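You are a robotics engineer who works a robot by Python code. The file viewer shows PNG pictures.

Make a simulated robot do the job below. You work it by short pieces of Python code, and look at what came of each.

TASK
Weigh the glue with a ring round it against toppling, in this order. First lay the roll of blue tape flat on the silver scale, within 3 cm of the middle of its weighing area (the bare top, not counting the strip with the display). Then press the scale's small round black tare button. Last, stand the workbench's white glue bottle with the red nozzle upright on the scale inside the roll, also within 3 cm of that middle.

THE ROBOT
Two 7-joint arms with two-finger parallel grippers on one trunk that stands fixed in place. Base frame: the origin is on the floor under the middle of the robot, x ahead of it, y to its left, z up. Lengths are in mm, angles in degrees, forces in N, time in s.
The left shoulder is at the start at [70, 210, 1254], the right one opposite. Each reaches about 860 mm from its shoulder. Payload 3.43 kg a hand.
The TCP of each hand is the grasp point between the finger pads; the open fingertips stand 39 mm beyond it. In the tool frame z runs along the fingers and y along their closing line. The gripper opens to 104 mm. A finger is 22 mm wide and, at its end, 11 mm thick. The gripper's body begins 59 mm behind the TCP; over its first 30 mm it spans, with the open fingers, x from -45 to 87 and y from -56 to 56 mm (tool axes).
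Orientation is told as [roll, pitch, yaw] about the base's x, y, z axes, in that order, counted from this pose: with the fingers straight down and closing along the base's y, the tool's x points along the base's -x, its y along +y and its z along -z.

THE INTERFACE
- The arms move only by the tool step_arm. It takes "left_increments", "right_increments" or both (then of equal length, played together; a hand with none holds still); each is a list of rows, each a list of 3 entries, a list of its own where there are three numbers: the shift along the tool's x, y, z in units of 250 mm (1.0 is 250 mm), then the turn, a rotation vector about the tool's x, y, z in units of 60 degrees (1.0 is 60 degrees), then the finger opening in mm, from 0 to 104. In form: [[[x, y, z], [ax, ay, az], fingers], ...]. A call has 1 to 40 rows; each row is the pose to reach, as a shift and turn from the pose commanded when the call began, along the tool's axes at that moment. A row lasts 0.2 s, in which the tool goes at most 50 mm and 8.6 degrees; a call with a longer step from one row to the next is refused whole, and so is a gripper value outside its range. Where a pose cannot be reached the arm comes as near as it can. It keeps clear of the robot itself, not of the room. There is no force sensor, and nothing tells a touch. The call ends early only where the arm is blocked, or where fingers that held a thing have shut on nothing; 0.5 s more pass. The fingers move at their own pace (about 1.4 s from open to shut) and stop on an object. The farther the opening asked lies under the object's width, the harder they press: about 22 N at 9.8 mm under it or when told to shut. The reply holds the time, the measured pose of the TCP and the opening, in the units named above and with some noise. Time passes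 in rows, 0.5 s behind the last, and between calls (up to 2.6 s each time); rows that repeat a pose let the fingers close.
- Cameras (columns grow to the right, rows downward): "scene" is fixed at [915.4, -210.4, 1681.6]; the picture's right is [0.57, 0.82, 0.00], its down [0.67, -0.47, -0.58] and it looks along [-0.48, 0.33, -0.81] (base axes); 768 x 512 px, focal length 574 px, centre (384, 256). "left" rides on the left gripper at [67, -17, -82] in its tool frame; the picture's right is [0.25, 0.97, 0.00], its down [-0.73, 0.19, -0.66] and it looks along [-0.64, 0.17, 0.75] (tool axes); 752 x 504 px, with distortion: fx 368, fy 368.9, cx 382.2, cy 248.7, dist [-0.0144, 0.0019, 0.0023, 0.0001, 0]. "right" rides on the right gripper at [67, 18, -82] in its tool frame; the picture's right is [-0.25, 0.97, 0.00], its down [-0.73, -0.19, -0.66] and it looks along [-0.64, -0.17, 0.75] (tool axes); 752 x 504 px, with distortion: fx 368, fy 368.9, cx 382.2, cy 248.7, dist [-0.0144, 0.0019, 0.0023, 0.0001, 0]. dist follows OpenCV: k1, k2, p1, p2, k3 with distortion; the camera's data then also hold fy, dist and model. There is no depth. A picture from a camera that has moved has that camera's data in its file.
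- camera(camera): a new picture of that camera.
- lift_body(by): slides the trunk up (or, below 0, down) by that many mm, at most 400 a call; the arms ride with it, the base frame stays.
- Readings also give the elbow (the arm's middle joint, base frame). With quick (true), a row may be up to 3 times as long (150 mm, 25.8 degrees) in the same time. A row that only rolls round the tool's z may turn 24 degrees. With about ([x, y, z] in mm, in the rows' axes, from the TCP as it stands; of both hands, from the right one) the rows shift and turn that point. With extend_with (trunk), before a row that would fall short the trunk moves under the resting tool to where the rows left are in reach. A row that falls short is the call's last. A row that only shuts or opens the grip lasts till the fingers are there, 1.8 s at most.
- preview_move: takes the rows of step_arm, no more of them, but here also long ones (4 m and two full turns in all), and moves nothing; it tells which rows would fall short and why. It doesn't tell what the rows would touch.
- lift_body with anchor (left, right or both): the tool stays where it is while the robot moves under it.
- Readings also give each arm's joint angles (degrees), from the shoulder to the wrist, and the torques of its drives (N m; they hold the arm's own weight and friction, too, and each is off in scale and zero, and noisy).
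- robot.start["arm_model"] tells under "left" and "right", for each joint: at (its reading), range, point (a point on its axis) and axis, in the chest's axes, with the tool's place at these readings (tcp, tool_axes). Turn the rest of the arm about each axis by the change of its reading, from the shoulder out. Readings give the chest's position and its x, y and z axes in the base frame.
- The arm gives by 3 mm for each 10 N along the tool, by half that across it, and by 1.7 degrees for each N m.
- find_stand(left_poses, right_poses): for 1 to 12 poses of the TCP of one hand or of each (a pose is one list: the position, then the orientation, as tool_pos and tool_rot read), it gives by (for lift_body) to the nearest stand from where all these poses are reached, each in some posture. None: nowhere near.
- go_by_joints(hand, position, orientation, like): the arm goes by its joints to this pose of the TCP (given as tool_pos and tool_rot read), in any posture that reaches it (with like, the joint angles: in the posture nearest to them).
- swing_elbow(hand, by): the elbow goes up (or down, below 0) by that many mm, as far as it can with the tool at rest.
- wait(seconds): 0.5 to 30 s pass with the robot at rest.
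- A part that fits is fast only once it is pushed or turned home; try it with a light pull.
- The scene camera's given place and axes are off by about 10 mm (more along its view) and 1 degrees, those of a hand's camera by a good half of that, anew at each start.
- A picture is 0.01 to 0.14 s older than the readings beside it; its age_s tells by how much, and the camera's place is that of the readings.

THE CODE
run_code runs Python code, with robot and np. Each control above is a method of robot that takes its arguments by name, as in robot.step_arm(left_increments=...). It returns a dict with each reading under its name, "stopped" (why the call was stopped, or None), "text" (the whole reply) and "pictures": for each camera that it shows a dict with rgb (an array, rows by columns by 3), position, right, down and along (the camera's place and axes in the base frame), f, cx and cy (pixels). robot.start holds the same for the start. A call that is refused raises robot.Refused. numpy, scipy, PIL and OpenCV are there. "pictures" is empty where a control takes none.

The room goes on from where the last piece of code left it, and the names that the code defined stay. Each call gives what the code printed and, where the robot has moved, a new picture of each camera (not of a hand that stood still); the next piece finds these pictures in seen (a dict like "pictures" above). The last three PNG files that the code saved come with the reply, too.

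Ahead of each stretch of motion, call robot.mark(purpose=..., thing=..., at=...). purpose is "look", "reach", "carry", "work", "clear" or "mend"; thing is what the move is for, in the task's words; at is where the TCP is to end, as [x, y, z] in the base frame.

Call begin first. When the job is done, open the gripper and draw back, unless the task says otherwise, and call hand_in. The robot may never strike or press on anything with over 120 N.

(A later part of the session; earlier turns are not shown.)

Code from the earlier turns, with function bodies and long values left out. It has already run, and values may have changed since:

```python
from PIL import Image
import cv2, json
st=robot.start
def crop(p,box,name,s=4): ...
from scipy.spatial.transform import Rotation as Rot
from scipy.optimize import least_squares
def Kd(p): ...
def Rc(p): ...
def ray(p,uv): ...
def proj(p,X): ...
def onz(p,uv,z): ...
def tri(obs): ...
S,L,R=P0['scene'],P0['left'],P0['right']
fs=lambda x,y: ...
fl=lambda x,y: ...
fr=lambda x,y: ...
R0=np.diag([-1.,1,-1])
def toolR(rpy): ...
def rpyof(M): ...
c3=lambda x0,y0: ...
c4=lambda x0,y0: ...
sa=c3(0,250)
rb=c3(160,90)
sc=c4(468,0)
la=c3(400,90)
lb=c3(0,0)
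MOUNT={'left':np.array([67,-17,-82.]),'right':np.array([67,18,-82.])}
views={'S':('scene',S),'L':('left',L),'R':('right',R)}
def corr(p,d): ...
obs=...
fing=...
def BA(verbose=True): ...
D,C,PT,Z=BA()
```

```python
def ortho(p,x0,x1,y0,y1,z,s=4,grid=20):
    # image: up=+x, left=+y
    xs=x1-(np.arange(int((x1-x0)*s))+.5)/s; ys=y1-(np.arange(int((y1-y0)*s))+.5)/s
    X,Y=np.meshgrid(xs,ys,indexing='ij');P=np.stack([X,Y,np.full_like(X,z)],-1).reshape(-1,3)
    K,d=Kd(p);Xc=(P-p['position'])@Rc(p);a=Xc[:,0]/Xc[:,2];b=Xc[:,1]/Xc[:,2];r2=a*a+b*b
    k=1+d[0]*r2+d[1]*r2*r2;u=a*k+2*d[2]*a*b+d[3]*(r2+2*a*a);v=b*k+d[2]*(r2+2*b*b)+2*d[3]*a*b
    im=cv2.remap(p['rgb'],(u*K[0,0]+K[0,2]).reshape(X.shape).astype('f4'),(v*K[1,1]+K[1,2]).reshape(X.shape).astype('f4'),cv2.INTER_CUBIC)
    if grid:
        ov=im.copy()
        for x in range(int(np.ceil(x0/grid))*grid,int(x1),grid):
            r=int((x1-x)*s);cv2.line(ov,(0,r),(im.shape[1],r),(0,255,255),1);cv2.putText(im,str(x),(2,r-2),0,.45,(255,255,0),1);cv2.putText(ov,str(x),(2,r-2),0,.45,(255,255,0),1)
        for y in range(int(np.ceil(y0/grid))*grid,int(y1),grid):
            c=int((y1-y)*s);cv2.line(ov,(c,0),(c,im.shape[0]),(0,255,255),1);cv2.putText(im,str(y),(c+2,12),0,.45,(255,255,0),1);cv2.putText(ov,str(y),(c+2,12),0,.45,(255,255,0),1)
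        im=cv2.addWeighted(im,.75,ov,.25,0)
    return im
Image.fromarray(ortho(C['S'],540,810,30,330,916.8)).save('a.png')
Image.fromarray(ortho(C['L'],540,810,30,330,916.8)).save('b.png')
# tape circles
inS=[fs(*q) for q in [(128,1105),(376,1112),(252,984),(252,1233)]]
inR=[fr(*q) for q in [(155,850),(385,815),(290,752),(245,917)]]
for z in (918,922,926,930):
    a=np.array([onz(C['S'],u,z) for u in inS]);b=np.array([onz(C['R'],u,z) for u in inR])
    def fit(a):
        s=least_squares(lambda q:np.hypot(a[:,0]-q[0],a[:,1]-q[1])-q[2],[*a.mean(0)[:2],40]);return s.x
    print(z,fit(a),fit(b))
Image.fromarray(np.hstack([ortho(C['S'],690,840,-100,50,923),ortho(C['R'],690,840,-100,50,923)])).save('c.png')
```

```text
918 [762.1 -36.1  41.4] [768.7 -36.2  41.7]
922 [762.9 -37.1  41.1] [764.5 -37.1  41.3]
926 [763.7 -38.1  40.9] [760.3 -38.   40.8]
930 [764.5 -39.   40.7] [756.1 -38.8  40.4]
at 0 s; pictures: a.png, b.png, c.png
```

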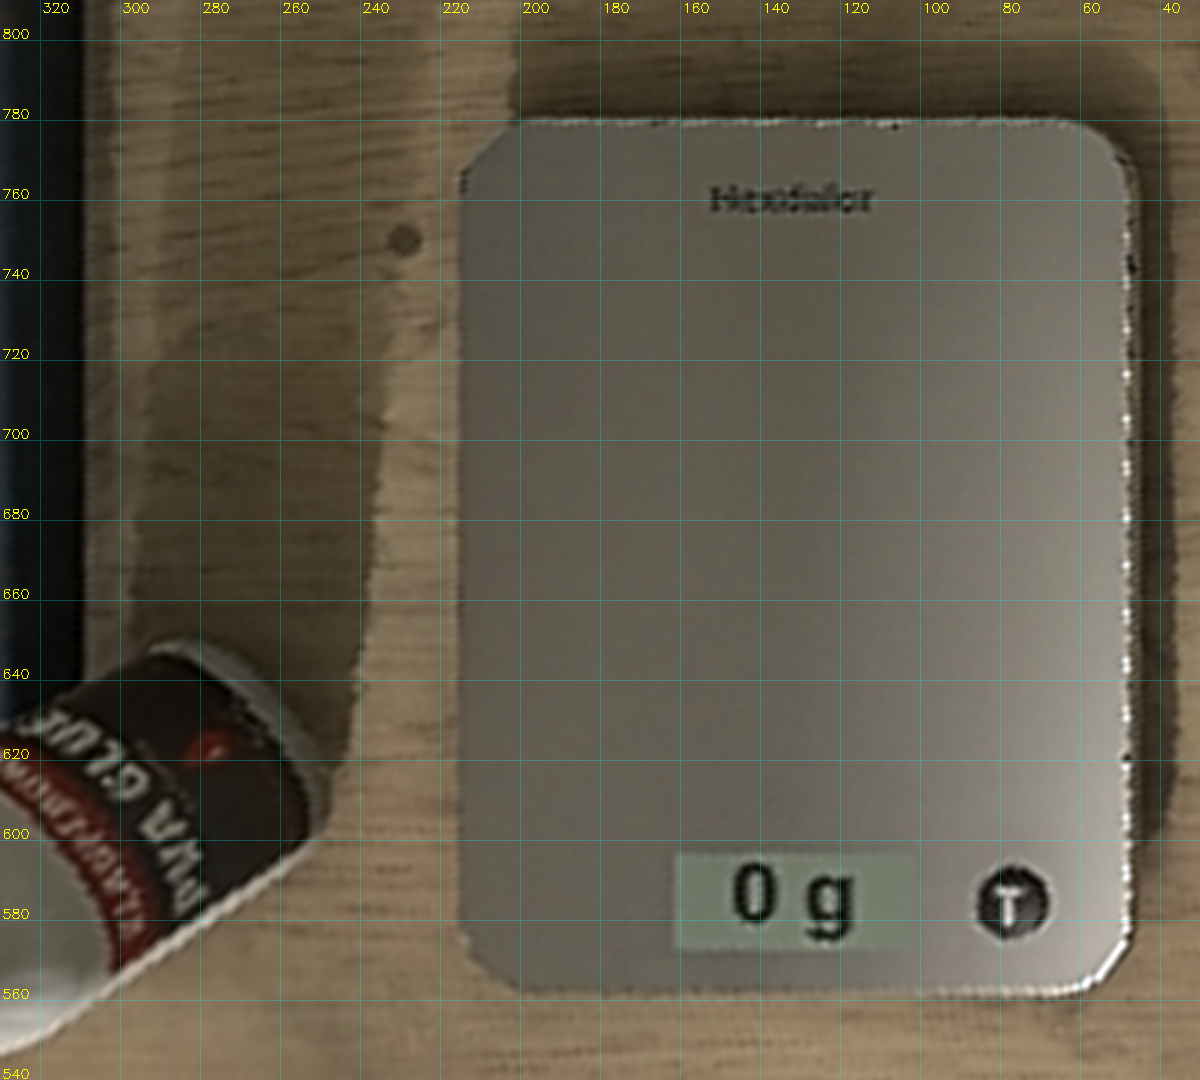

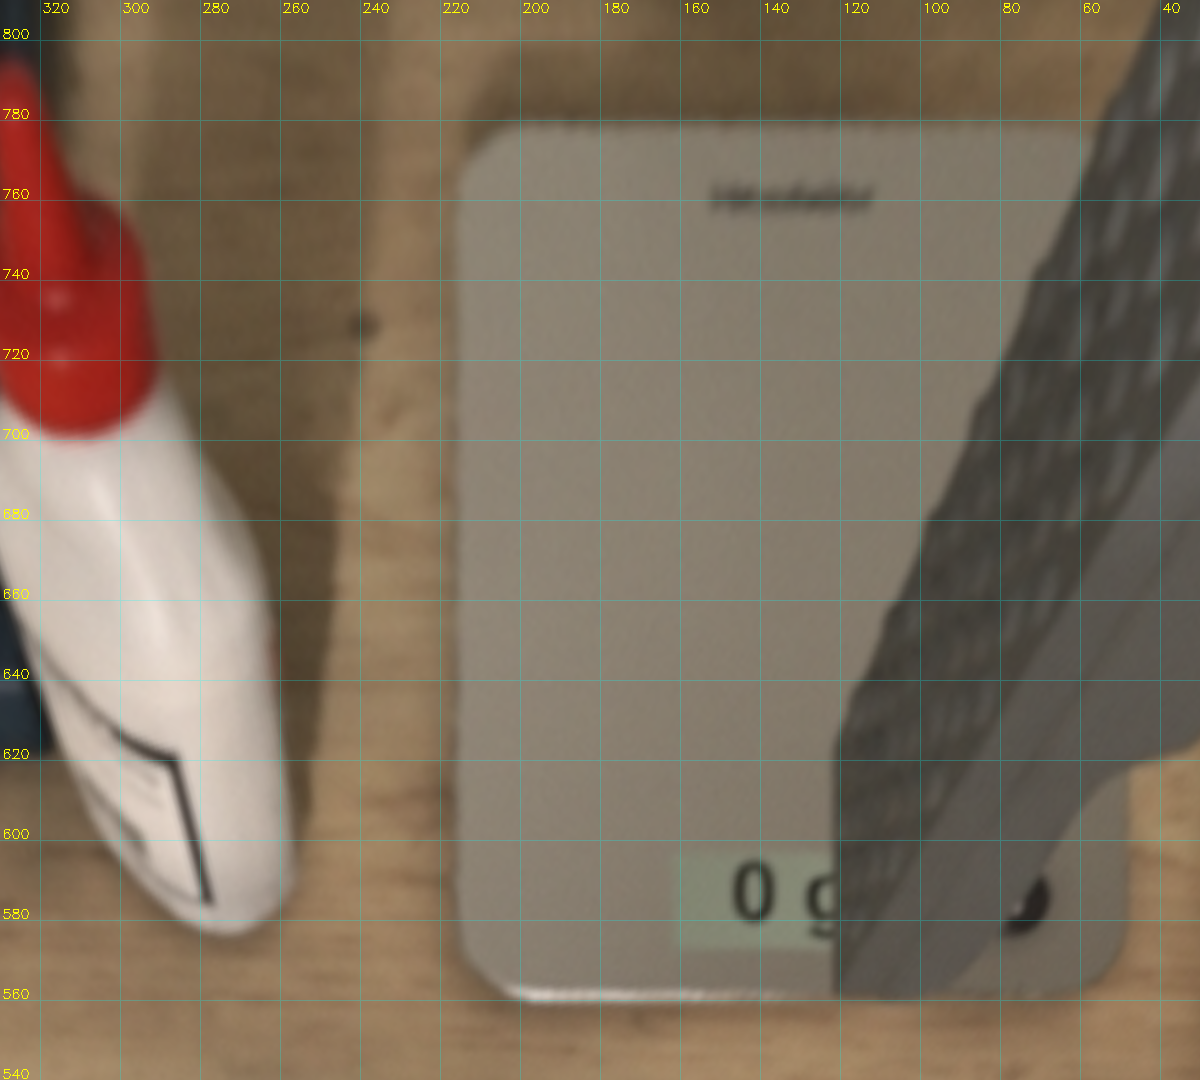

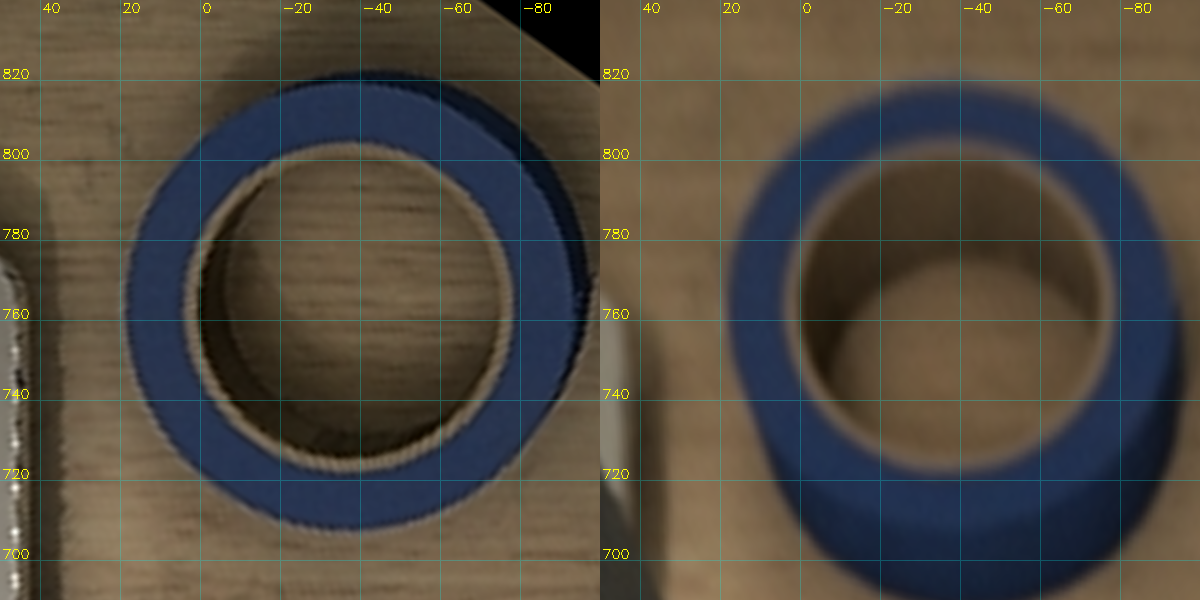

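```python
print('screw base',tri([(C['S'],sc(1165,535)),(C['L'],la(350,900))]))
for z in (1000,1050,1100): print(z,onz(C['L'],la(340,850),z))
print('base corners',onz(C['L'],la(20,388),928),onz(C['L'],la(728,543),928),onz(C['S'],(667,362),928),onz(C['S'],(554,252),928))
print('post foot',onz(C['S'],(622,293),928))
for z in (1100,1150,1200,1250,1300): print(z,'bolt',onz(C['S'],sc(850,790),z),'screw',onz(C['S'],sc(1190,480),z),'wheel',[onz(C['S'],sc(*q),z) for q in [(825,290),(905,470),(1080,590),(900,160),(1100,90)]])
def Rt(yaw,tilt): return toolR([0,-tilt,yaw])
cur={h:(np.array(st[h+'_tool_pos'],float),toolR(st[h+'_tool_rot'])) for h in ('left','right')}
def row(h,T,M,g):
    T0,M0=cur[h]
    return [list(M0.T@(np.array(T)-T0)/250),list(np.degrees(Rot.from_matrix(M0.T@M).as_rotvec())/60),float(g)]
def rimpose(c,yaw,tilt,zfloor):
    M=Rt(yaw,tilt); p=np.array([c[0],c[1],zfloor+15])-47*M[:,1]
    return p-M[:,2]*31,M
for yaw,yaw2,tilt in [(0,0,25),(10,20,20),(10,20,25),(10,20,30),(10,20,35)]:
    a=rimpose((763,-37.3),yaw,tilt,898.5);b=rimpose((692,132),yaw2,tilt,917)
    r=robot.preview_move(right_increments=[row('right',a[0]+[0,0,70],a[1],50),row('right',*a,50),row('right',a[0]+[0,0,60],a[1],50),row('right',b[0]+[0,0,40],b[1],50),row('right',*b,50)])
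    print(yaw,tilt,a[0],b[0],r['text'])
```

```text
screw base (array([ 733.6,  504.1, 1108.3]), [array([-28.4,  27.6]), array([31.8, 38.2])])
1000 [ 803.4  530.1 1000. ]
1050 [ 728.6  476.3 1050. ]
1100 [ 653.9  422.6 1100. ]
base corners [630.2 320.5 928. ] [631.6 653.4 928. ] [866.9 309.  928. ] [633.1 318.3 928. ]
post foot [751.  347.1 928. ]
1100 bolt [ 732.5  400.7 1100. ] screw [ 708.5  631.6 1100. ] wheel [array([ 554.5,  614.2, 1100. ]), array([ 642. ,  549.8, 1100. ]), array([ 719.9,  547. , 1100. ]), array([ 516.4,  712.6, 1100. ]), array([ 535.5,  826.5, 1100. ])]
1150 bolt [ 748.5  347.8 1150. ] screw [ 726.5  559.2 1150. ] wheel [array([ 585.6,  543.3, 1150. ]), array([ 665.7,  484.4, 1150. ]), array([ 736.9,  481.8, 1150. ]), array([ 550.7,  633.3, 1150. ]), array([ 568.2,  737.6, 1150. ])]
1200 bolt [ 764.5  295.  1200. ] screw [ 744.6  486.9 1200. ] wheel [array([ 616.7,  472.4, 1200. ]), array([ 689.3,  418.9, 1200. ]), array([ 754. ,  416.6, 1200. ]), array([ 585. ,  554.1, 1200. ]), array([ 600.9,  648.8, 1200. ])]
1250 bolt [ 780.5  242.2 1250. ] screw [ 762.6  414.5 1250. ] wheel [array([ 647.7,  401.5, 1250. ]), array([ 713. ,  353.5, 1250. ]), array([ 771.1,  351.4, 1250. ]), array([ 619.4,  474.9, 1250. ]), array([ 633.6,  559.9, 1250. ])]
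1300 bolt [ 796.5  189.4 1300. ] screw [ 780.7  342.1 1300. ] wheel [array([ 678.8,  330.6, 1300. ]), array([ 736.7,  288. , 1300. ]), array([ 788.2,  286.2, 1300. ]), array([ 653.7,  395.7, 1300. ]), array([ 666.3,  471. , 1300. ])]
0 25 [749.9 -84.3 941.6] [678.9  85.  960.1] every row is in reach
10 20 [760.7 -85.4 942.6] [698.1  84.2 961.1] right hand would fall short: row 2 (row 2: joint 3 at its end (1 is at the shoulder); short by 24.0 mm and 0.0 degrees; another posture of the arm reaches the last pose; with extend_with the robot looks for a place from which the rows are in reach)
10 25 [758.3 -85.9 941.6] [695.8  83.4 960.1] every row is in reach
10 30 [755.9 -86.3 940.3] [693.5  82.5 958.8] every row is in reach
10 35 [753.7 -86.7 938.9] [691.4  81.8 957.4] every row is in reach
at 0 s; pictures: scene
```

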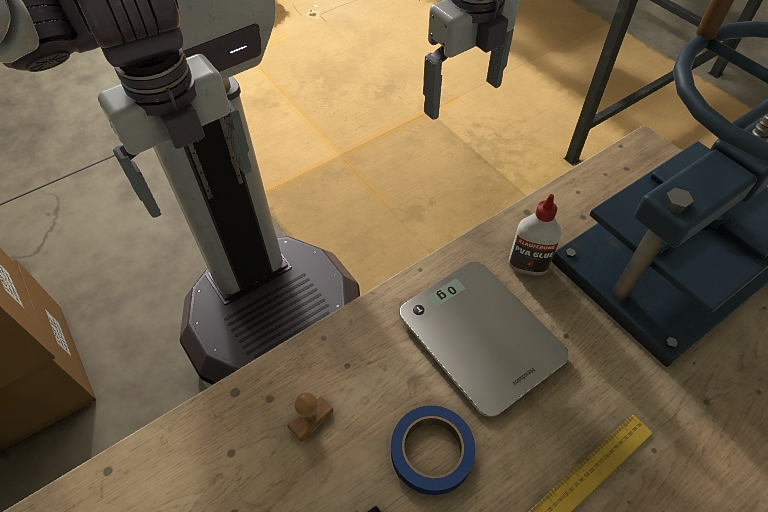

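```python
from scipy.spatial.transform import Slerp
from scipy.ndimage import gaussian_filter1d
grip={'left':104.,'right':104.}
def plan(h,wps,v=38,w=6.5,blend=15,acc=12,vend=None):
    # wps: list of (pos,M,grip); returns list of (pos,M,grip), corners rounded, eased in and out
    W=[(np.array(cur[h][0],float),cur[h][1],grip[h])]+[(np.array(a,float),b,c) for a,b,c in wps]
    Ls=[max(np.linalg.norm(b[0]-a[0]),np.degrees(Rot.from_matrix(a[1].T@b[1]).magnitude())*v/w,1e-3) for a,b in zip(W,W[1:])]
    s=np.r_[0,np.cumsum(Ls)];n=max(int(s[-1]*2),20);u=np.linspace(0,s[-1],n);du=u[1]
    Q=np.array([np.r_[a,Rot.from_matrix(W[0][1].T@b).as_rotvec(),c] for a,b,c in W])
    F=np.stack([np.interp(u,s,Q[:,i]) for i in range(7)],1)
    if len(W)>2 and blend:
        k=n-1;E=np.vstack([2*F[0]-F[k:0:-1],F,2*F[-1]-F[-2:-k-2:-1]])
        F=gaussian_filter1d(E,blend/du,axis=0,mode='nearest')[k:k+n]
    a2=vend or acc
    vel=np.minimum(v,np.minimum(np.sqrt(2*acc*(u[:-1]+du/2)),np.sqrt(2*a2*(s[-1]-u[:-1]-du/2))))
    t=np.r_[0,np.cumsum(du/vel)];N=int(np.ceil(t[-1]));tt=np.arange(1,N+1)/N*t[-1]
    G=np.stack([np.interp(tt,t,F[:,i]) for i in range(7)],1)
    return [(g[:3],W[0][1]@Rot.from_rotvec(g[3:6]).as_matrix(),float(np.clip(g[6],0,104))) for g in G]
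def show(r,hs=('left','right')):
    print('t',r['time'],'stopped',r['stopped'],'chest',r['chest position'])
    for h in hs: print(h,*[r[h+k] for k in ('_tool_pos','_tool_rot','_finger_gap','_joint angles','_joint torques','_elbow')])
def run(**pl):
    global last
    n=max(len(p) for p in pl.values())
    kw={h+'_increments':[row(h,*q) for q in p+[p[-1]]*(n-len(p))] for h,p in pl.items()}
    last=robot.step_arm(**kw)
    for h,p in pl.items():
        cur[h]=(p[-1][0],p[-1][1]);grip[h]=p[-1][2];print(h,'cmd',p[-1][0],rpyof(p[-1][1]),'rows',n)
    show(last,pl.keys())
    if last['stopped']: print(last['text'])
    return last
def prev(h,p): return robot.preview_move(**{h+'_increments':[row(h,*q) for q in p]})['text']
gT,gM=rimpose((763,-37.3),5,27,900)
print(gT,'lowest corner',(gT+gM@[11,0,39]))
pre=gT+[-15,0,65]
p=plan('right',[(pre,gM,50)])
print(len(p),prev('right',p+[(gT,gM,50)]))
robot.mark(purpose='reach',thing='roll of blue tape',at=list(map(float,gT)))
r1=run(right=p)
```

```text
[753.1 -85.3 942.6] lowest corner [761.  -84.7 902.9]
14 every row is in reach
right cmd [ 738.1  -85.3 1007.6] [  0. -27.   5.] rows 14
t 3.9 stopped None chest [7.1, 1.2, 1254.5]
right [738.4, -85.5, 1009.5] [0.1, -27.2, 4.8] 50.9 [101.5, 5.3, -122.8, 55.2, -51.0, 6.2, 142.2] [24.53, 1.07, 5.17, -3.91, 0.53, -0.56, 0.08] [423.9, -217.2, 1310.8]
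at 4 s; pictures: scene, right
```

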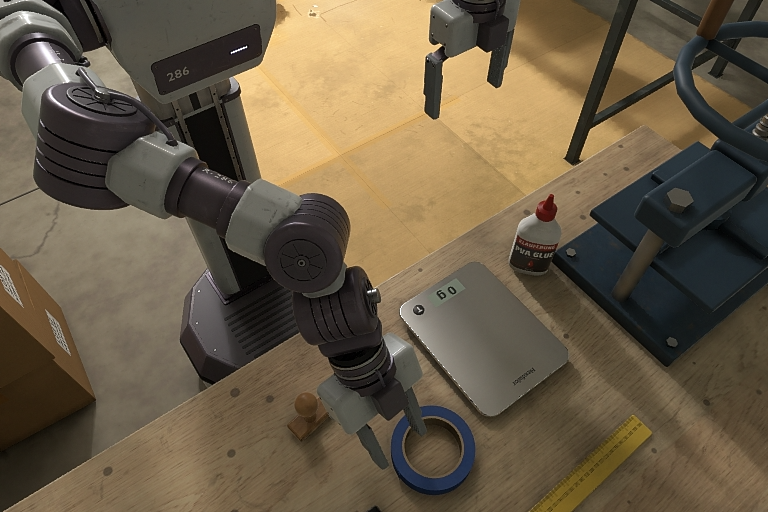

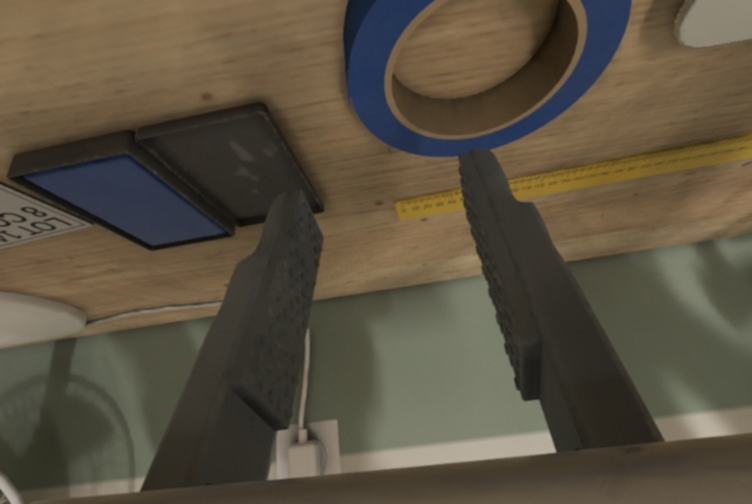

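```python
R1,S1=seen['right'],seen['scene']
def circ(c,r,z,n=90):
    a=np.linspace(0,2*np.pi,n);return np.stack([c[0]+r*np.cos(a),c[1]+r*np.sin(a),np.full(n,z)],1)
def overlay(p,sets,box,name,s=3,rad=1):
    im=Image.fromarray(p['rgb']).crop(box);im=np.array(im.resize((im.width*s,im.height*s),Image.BICUBIC))
    cols=[(255,0,0),(0,255,0),(255,255,0),(0,255,255),(255,0,255),(255,255,255)]
    for i,X in enumerate(sets):
        for u in proj(p,X):
            q=(u+.5-box[:2])*s
            if np.abs(q).max()<1e4: cv2.circle(im,(int(q[0]),int(q[1])),rad,cols[i%6],-1)
    Image.fromarray(im).save(name)
def tips(rd,h,z=38.2):
    T=np.array(rd[h+'_tool_pos']);M=toolR(rd[h+'_tool_rot']);g=rd[h+'_finger_gap']/2
    return np.array([T+M@np.array([a*10.1,b*g,z]) for b in (-1,1) for a in (1,-1)])
cR1=corr(R1,D['right']);cS1=corr(S1,D['scene'])
tc=(763,-37.3)
sets=[circ(tc,56,923),circ(tc,41,923),circ(tc,38,898.5),tips(r1,'right'),tips(r1,'right',48)]
overlay(cR1,sets,(230,0,660,280),'a.png',3,2)
overlay(cS1,sets,(330,370,500,510),'b.png',7,2)
```

```text
at 4 s; pictures: a.png, b.png
```

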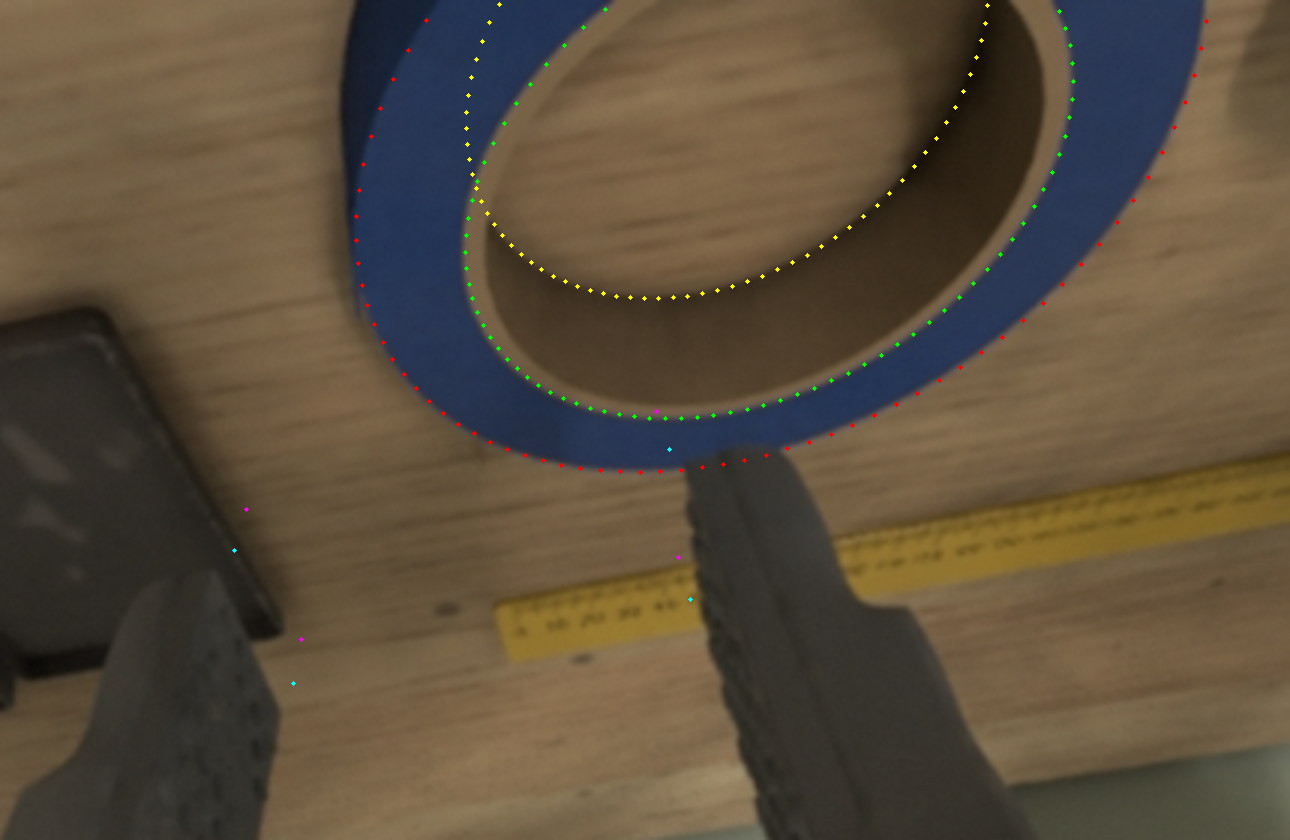

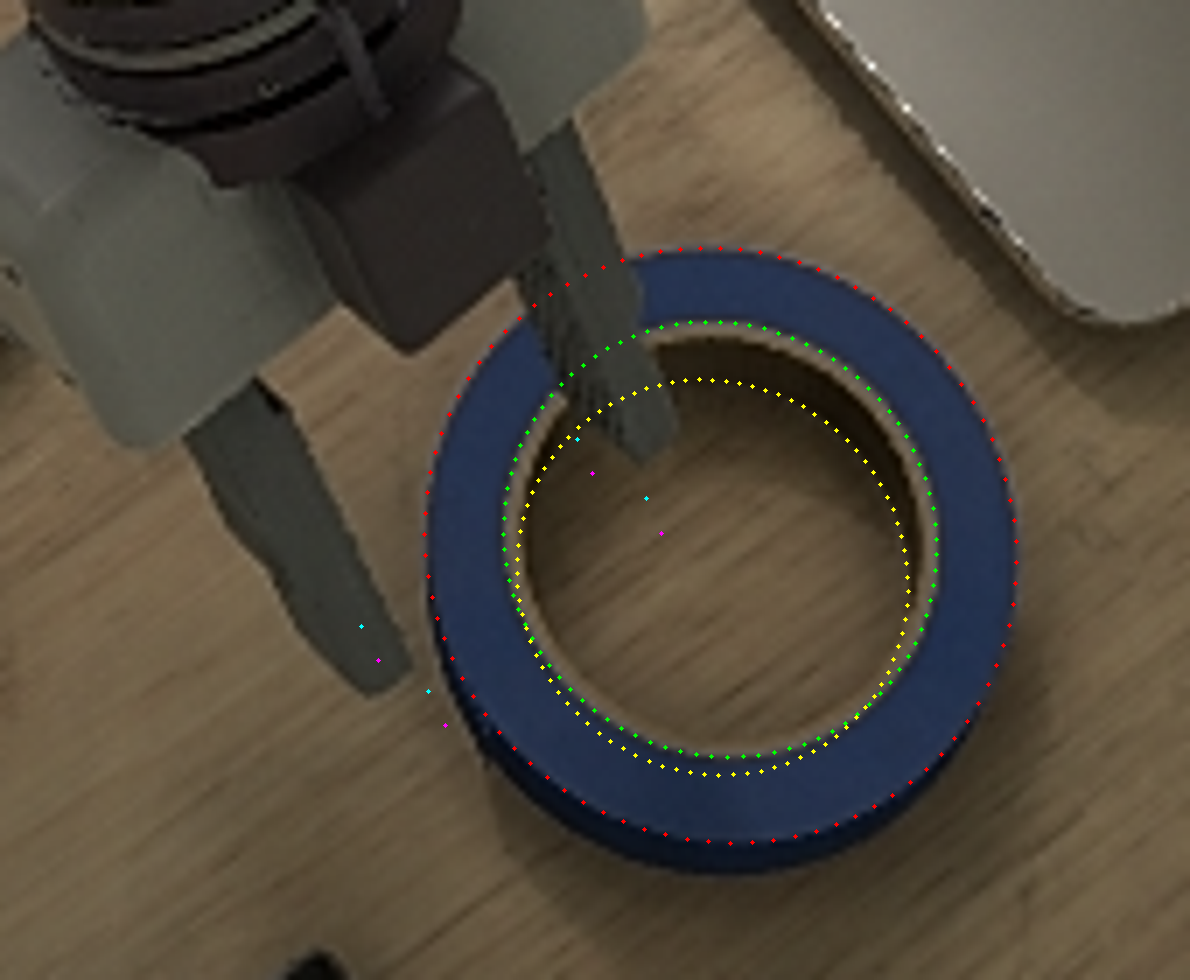

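```python
overlay(C['S'],[tips(st,'right'),tips(st,'right',30)],(110,140,260,230),'a.png',8,2)
overlay(C['S'],[tips(st,'left'),tips(st,'left',30)],(400,30,530,130),'b.png',8,2)
overlay(cR1,[tips(r1,'right'),tips(r1,'right',30)],(130,130,680,504),'c.png',2,2)
```

```text
at 4 s; pictures: a.png, b.png, c.png
```

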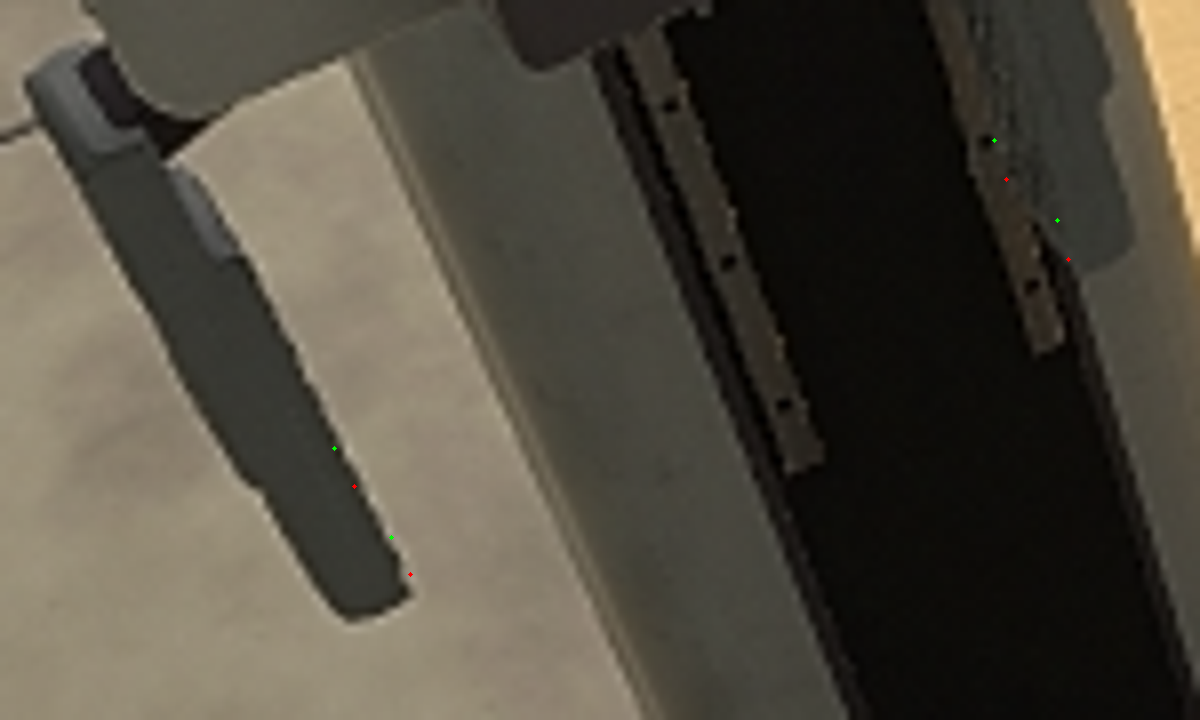

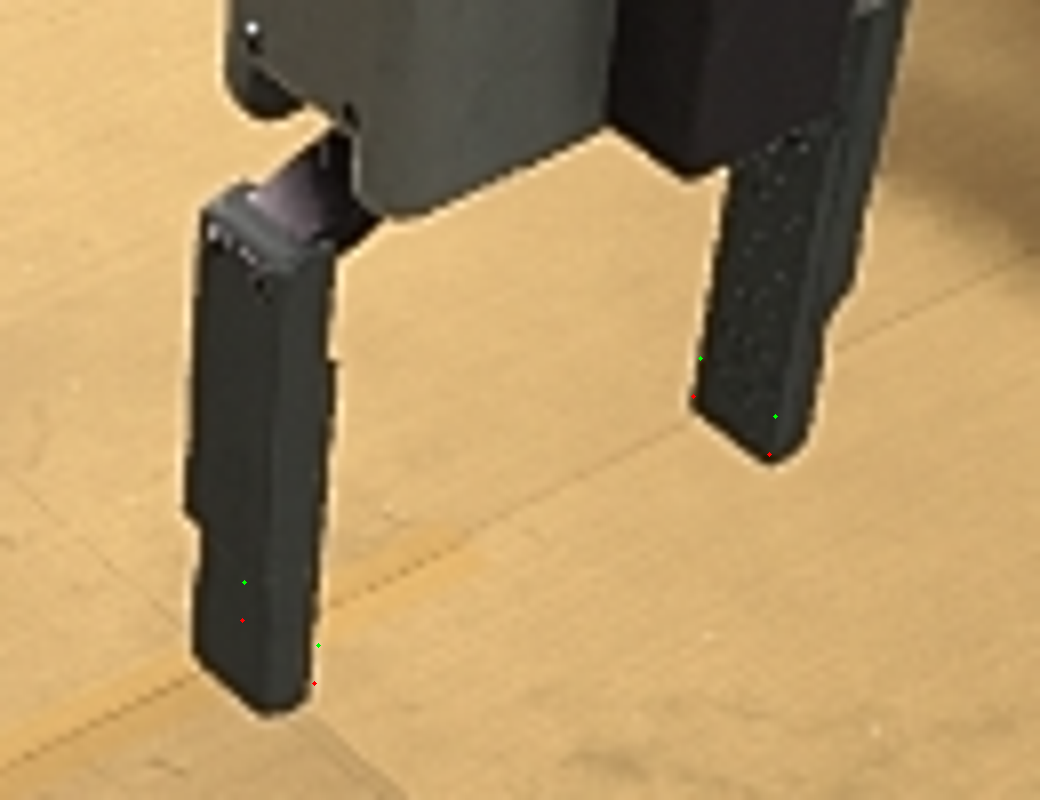

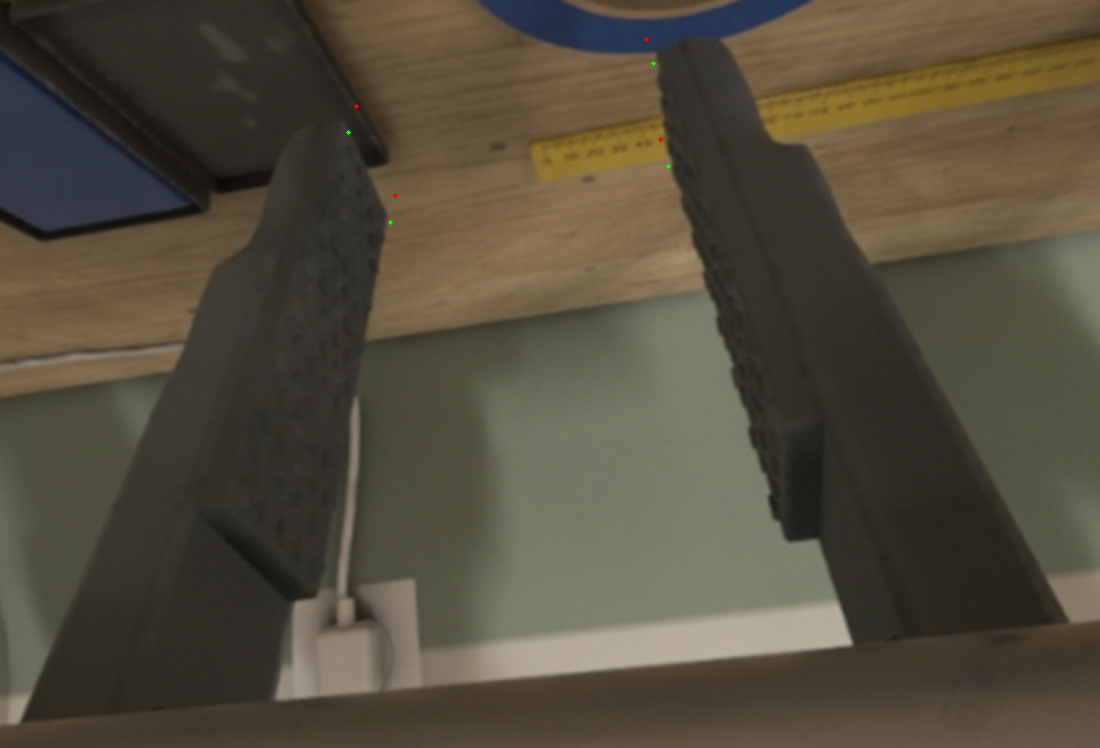

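```python
def avg(cam,n=5):
    rs=[robot.camera(camera=cam) for _ in range(n)]
    p=dict(rs[0]['pictures'][cam])
    for k in ('position','right','down','along'): p[k]=np.mean([r['pictures'][cam][k] for r in rs],0)
    p['rgb']=np.mean([r['pictures'][cam]['rgb'] for r in rs],0).round().astype('u1')
    rd={k:np.mean([r[k] for r in rs],0) for k in rs[0] if k.startswith(('left_','right_'))}
    return p,rd,rs
R1,rd1,rs=avg('right')
print([(r.get('time'),r.get('right_tool_pos'),r.get('right_tool_rot'),r.get('left_tool_pos'),r['pictures']['right']['position']) for r in rs])
print(rd1)
```

```text
[(None, None, None, None, array([ 638.9,  -75.3, 1050. ])), (None, None, None, None, array([ 638.9,  -75.3, 1050. ])), (None, None, None, None, array([ 638.9,  -75.3, 1050. ])), (None, None, None, None, array([ 638.9,  -75.3, 1050. ])), (None, None, None, None, array([ 638.9,  -75.3, 1050. ]))]
{}
at 4 s; pictures: none, as the robot has not moved
```

```python
def rimT(c,yaw,z):
    M=Rt(yaw,27);f=np.array([np.cos(np.radians(yaw)),np.sin(np.radians(yaw)),0])
    return np.array([c[0],c[1],z])-46*M[:,1]-8.6*f,M
gT,gM=rimT(tc,5,934)
robot.mark(purpose='reach',thing='roll of blue tape',at=list(map(float,gT)))
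p=plan('right',[(gT,gM,38)],v=25,acc=10,vend=6)+[(gT,gM,0.)]
r2=run(right=p)
```

```text
right cmd [758.4 -83.9 934. ] [  0. -27.   5.] rows 8
t 7.1 stopped None chest [7.1, 1.3, 1254.6]
right [759.2, -83.1, 934.8] [-0.2, -27.2, 5.1] 20.0 [90.7, -0.9, -126.0, 37.2, -45.6, 9.5, 135.9] [24.44, 0.37, 3.7, -4.23, 0.6, -0.18, 0.07] [423.4, -179.4, 1243.6]
at 7 s; pictures: scene, right
```

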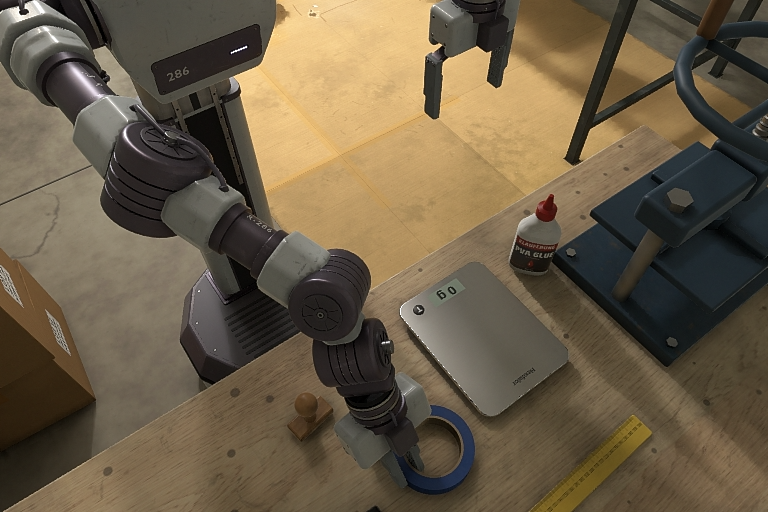

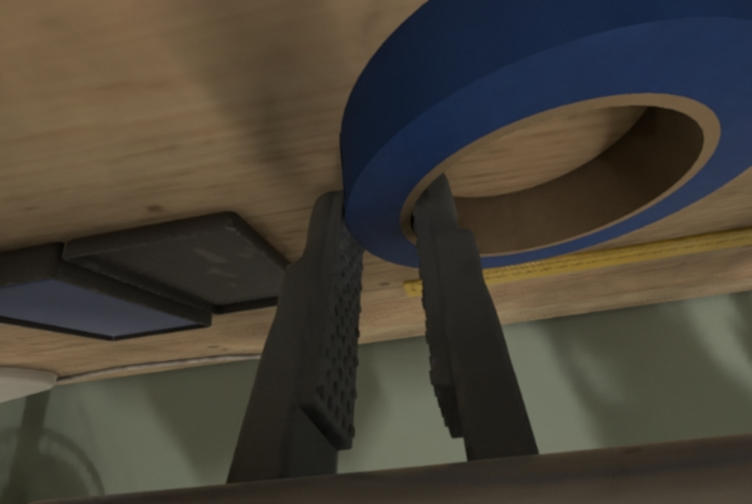

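```python
R2=seen['right'];cR2=corr(R2,D['right'])
sets=[circ(tc,56,923),circ(tc,41,923),circ(tc,38,898.5),tips(r2,'right',30),tips(r2,'right',20)]
overlay(cR2,sets,(260,0,752,320),'a.png',3,2)
pc=(692,132)
pT,pM=rimT(pc,15,934+18.4)
p=plan('right',[(gT+[-8,0,55],gM,0),(pT+[0,0,38],pM,0),(pT+[0,0,8],pM,0)],v=30,acc=8,vend=6,blend=12)
print(len(p),prev('right',p+[(pT,pM,0)]));print(np.array([q[0] for q in p]))
```

```text
13 every row is in reach
[[757.7 -83.9 938.8]
 [755.9 -83.9 951.4]
 [752.9 -83.5 971.4]
 [746.9 -72.5 987.9]
 [737.9 -45.3 989.3]
 [728.7 -16.9 989.6]
 [719.6  11.4 989.8]
 [710.4  39.8 990. ]
 [702.   65.7 990. ]
 [696.9  81.3 985. ]
 [695.7  84.9 973.3]
 [695.6  85.3 964.1]
 [695.6  85.3 960.4]]
at 7 s; pictures: scene, a.png
```

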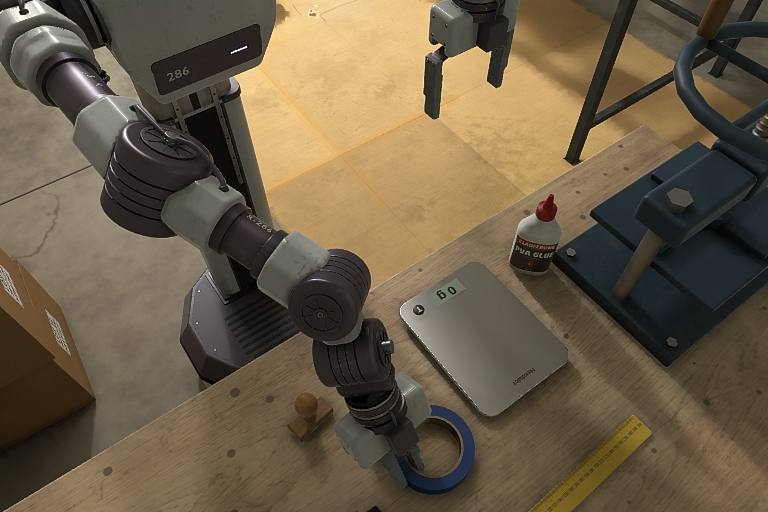

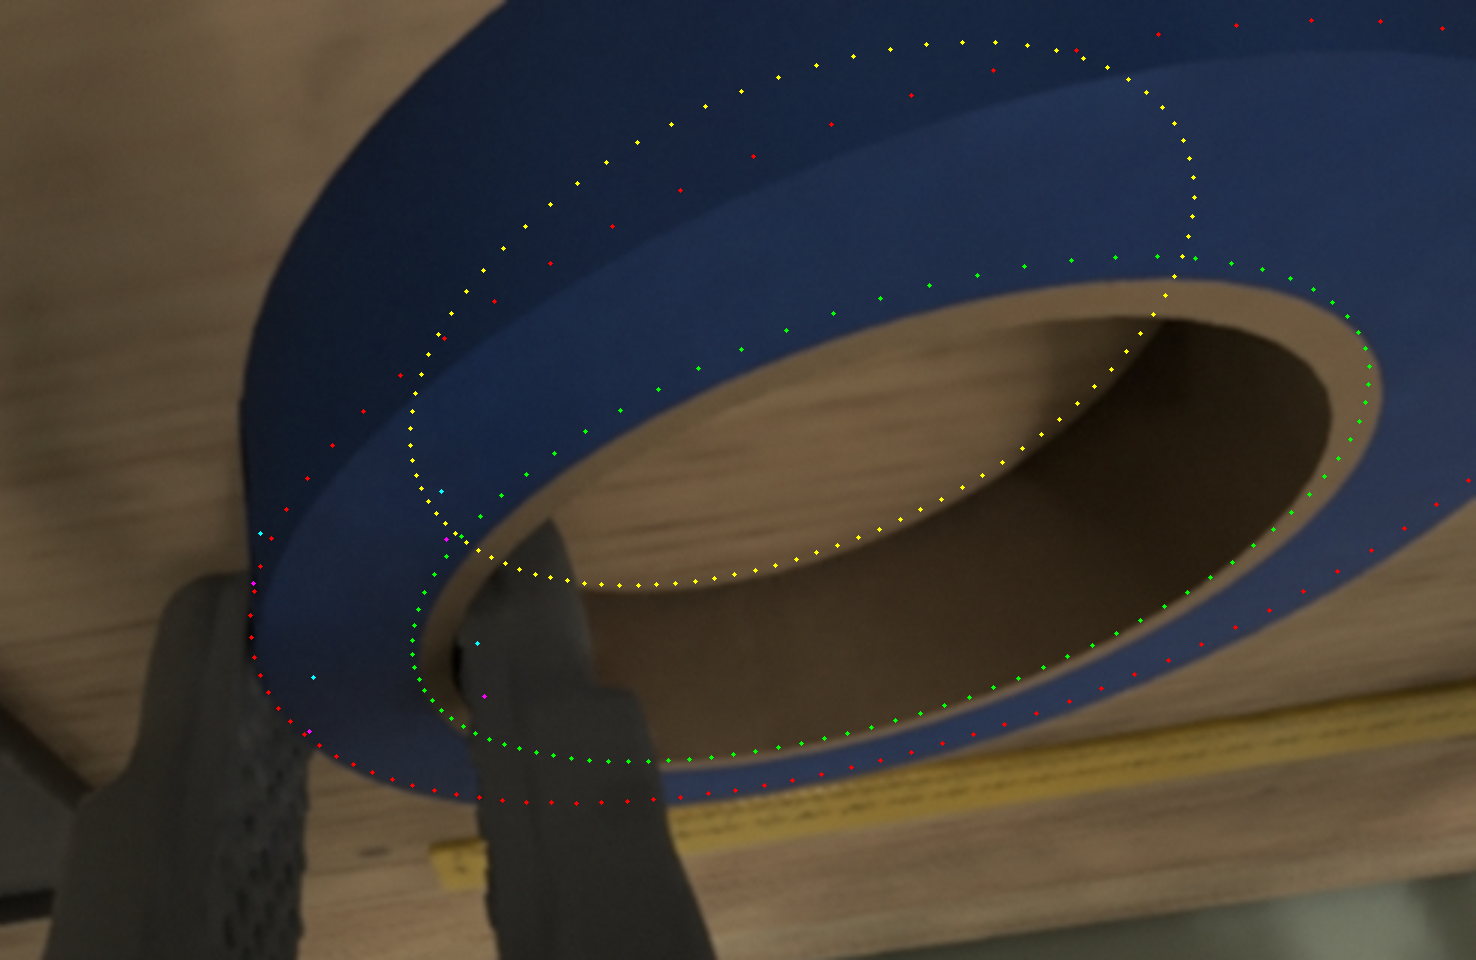

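```python
robot.mark(purpose='carry',thing='roll of blue tape',at=list(map(float,pT)))
p=plan('right',[(gT+[-8,0,55],gM,0),(pT+[0,0,38],pM,0),(pT+[0,0,11],pM,0)],v=28,acc=7,vend=6,blend=12)
r3=run(right=p)
R3=seen['right'];S3=seen['scene']
L3=robot.camera(camera='left')['pictures']['left']
crop(L3,(140,80,440,320),'b.png',4)
Image.fromarray((R3['rgb']//2+R2['rgb']//2)).resize((1128,756)).save('a.png')
```

```text
right cmd [695.6  85.3 963.4] [ -0. -27.  15.] rows 14
t 10.7 stopped None chest [5.8, 2.5, 1254.8]
right [697.6, 84.6, 964.8] [0.0, -27.3, 14.9] 20.0 [94.0, -13.4, -119.3, 43.5, -51.9, 3.8, 139.8] [23.04, 0.39, 4.25, -3.97, 0.84, -0.48, 0.04] [411.4, -100.9, 1264.8]
at 11 s; pictures: scene, right, b.png, a.png
```

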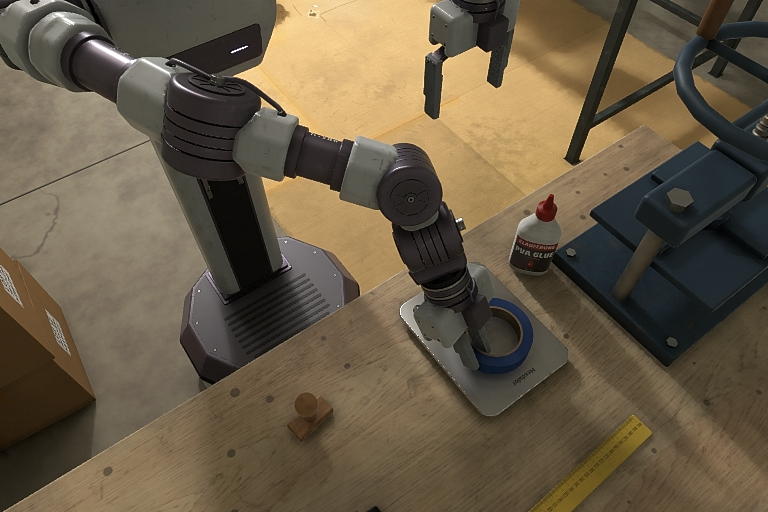

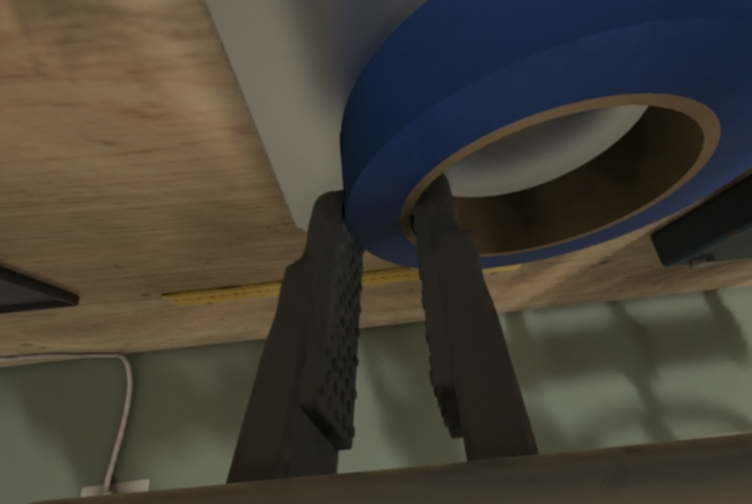

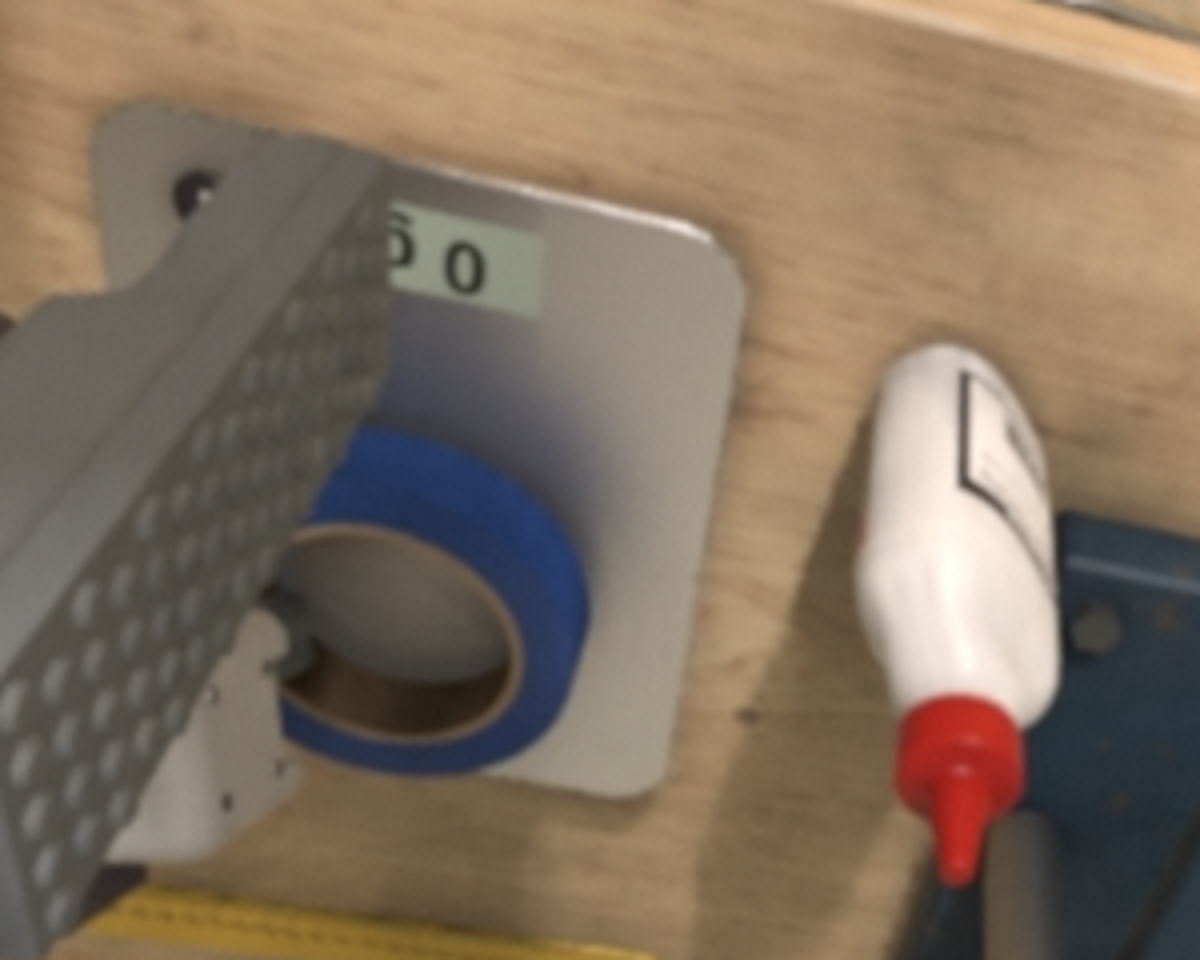

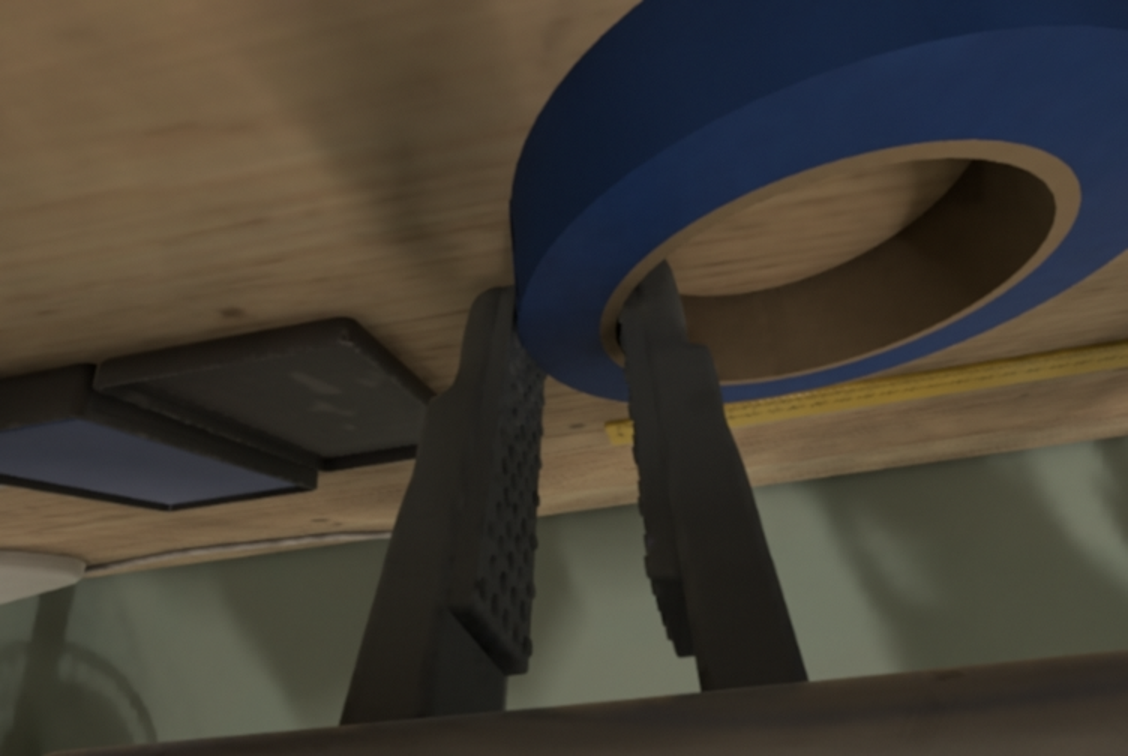

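```python
pT2=pT+[-1,0.5,-0.8]
p=plan('right',[(pT2,pM,0)],v=8,acc=5,vend=3)
r4=run(right=p)
L4=robot.camera(camera='left')['pictures']['left']
crop(L4,(140,80,440,320),'a.png',3)
robot.mark(purpose='clear',thing='roll of blue tape',at=list(map(float,pT2+[-8,0,45])))
r5=run(right=[(pT2,pM,38.)])
L5=robot.camera(camera='left')['pictures']['left']
crop(L5,(140,80,440,320),'b.png',3)
```

```text
right cmd [694.6  85.8 951.6] [  0. -27.  15.] rows 4
t 11.8 stopped None chest [5.8, 2.7, 1254.8]
right [696.0, 85.2, 952.9] [0.0, -27.3, 15.0] 20.0 [92.8, -13.5, -119.6, 43.1, -51.2, 2.9, 139.5] [23.34, 0.93, 4.71, -3.57, 0.85, -0.61, 0.11] [410.7, -100.4, 1257.8]
right cmd [694.6  85.8 951.6] [ -0. -27.  15.] rows 1
t 12.6 stopped None chest [5.6, 2.5, 1254.8]
right [696.2, 85.6, 952.8] [-0.1, -27.3, 15.0] 38.3 [92.7, -13.8, -119.7, 42.6, -51.3, 3.2, 139.4] [22.43, 0.97, 4.35, -3.46, 0.67, -0.48, 0.06] [407.1, -98.4, 1255.9]
at 13 s; pictures: scene, right, a.png, b.png
```

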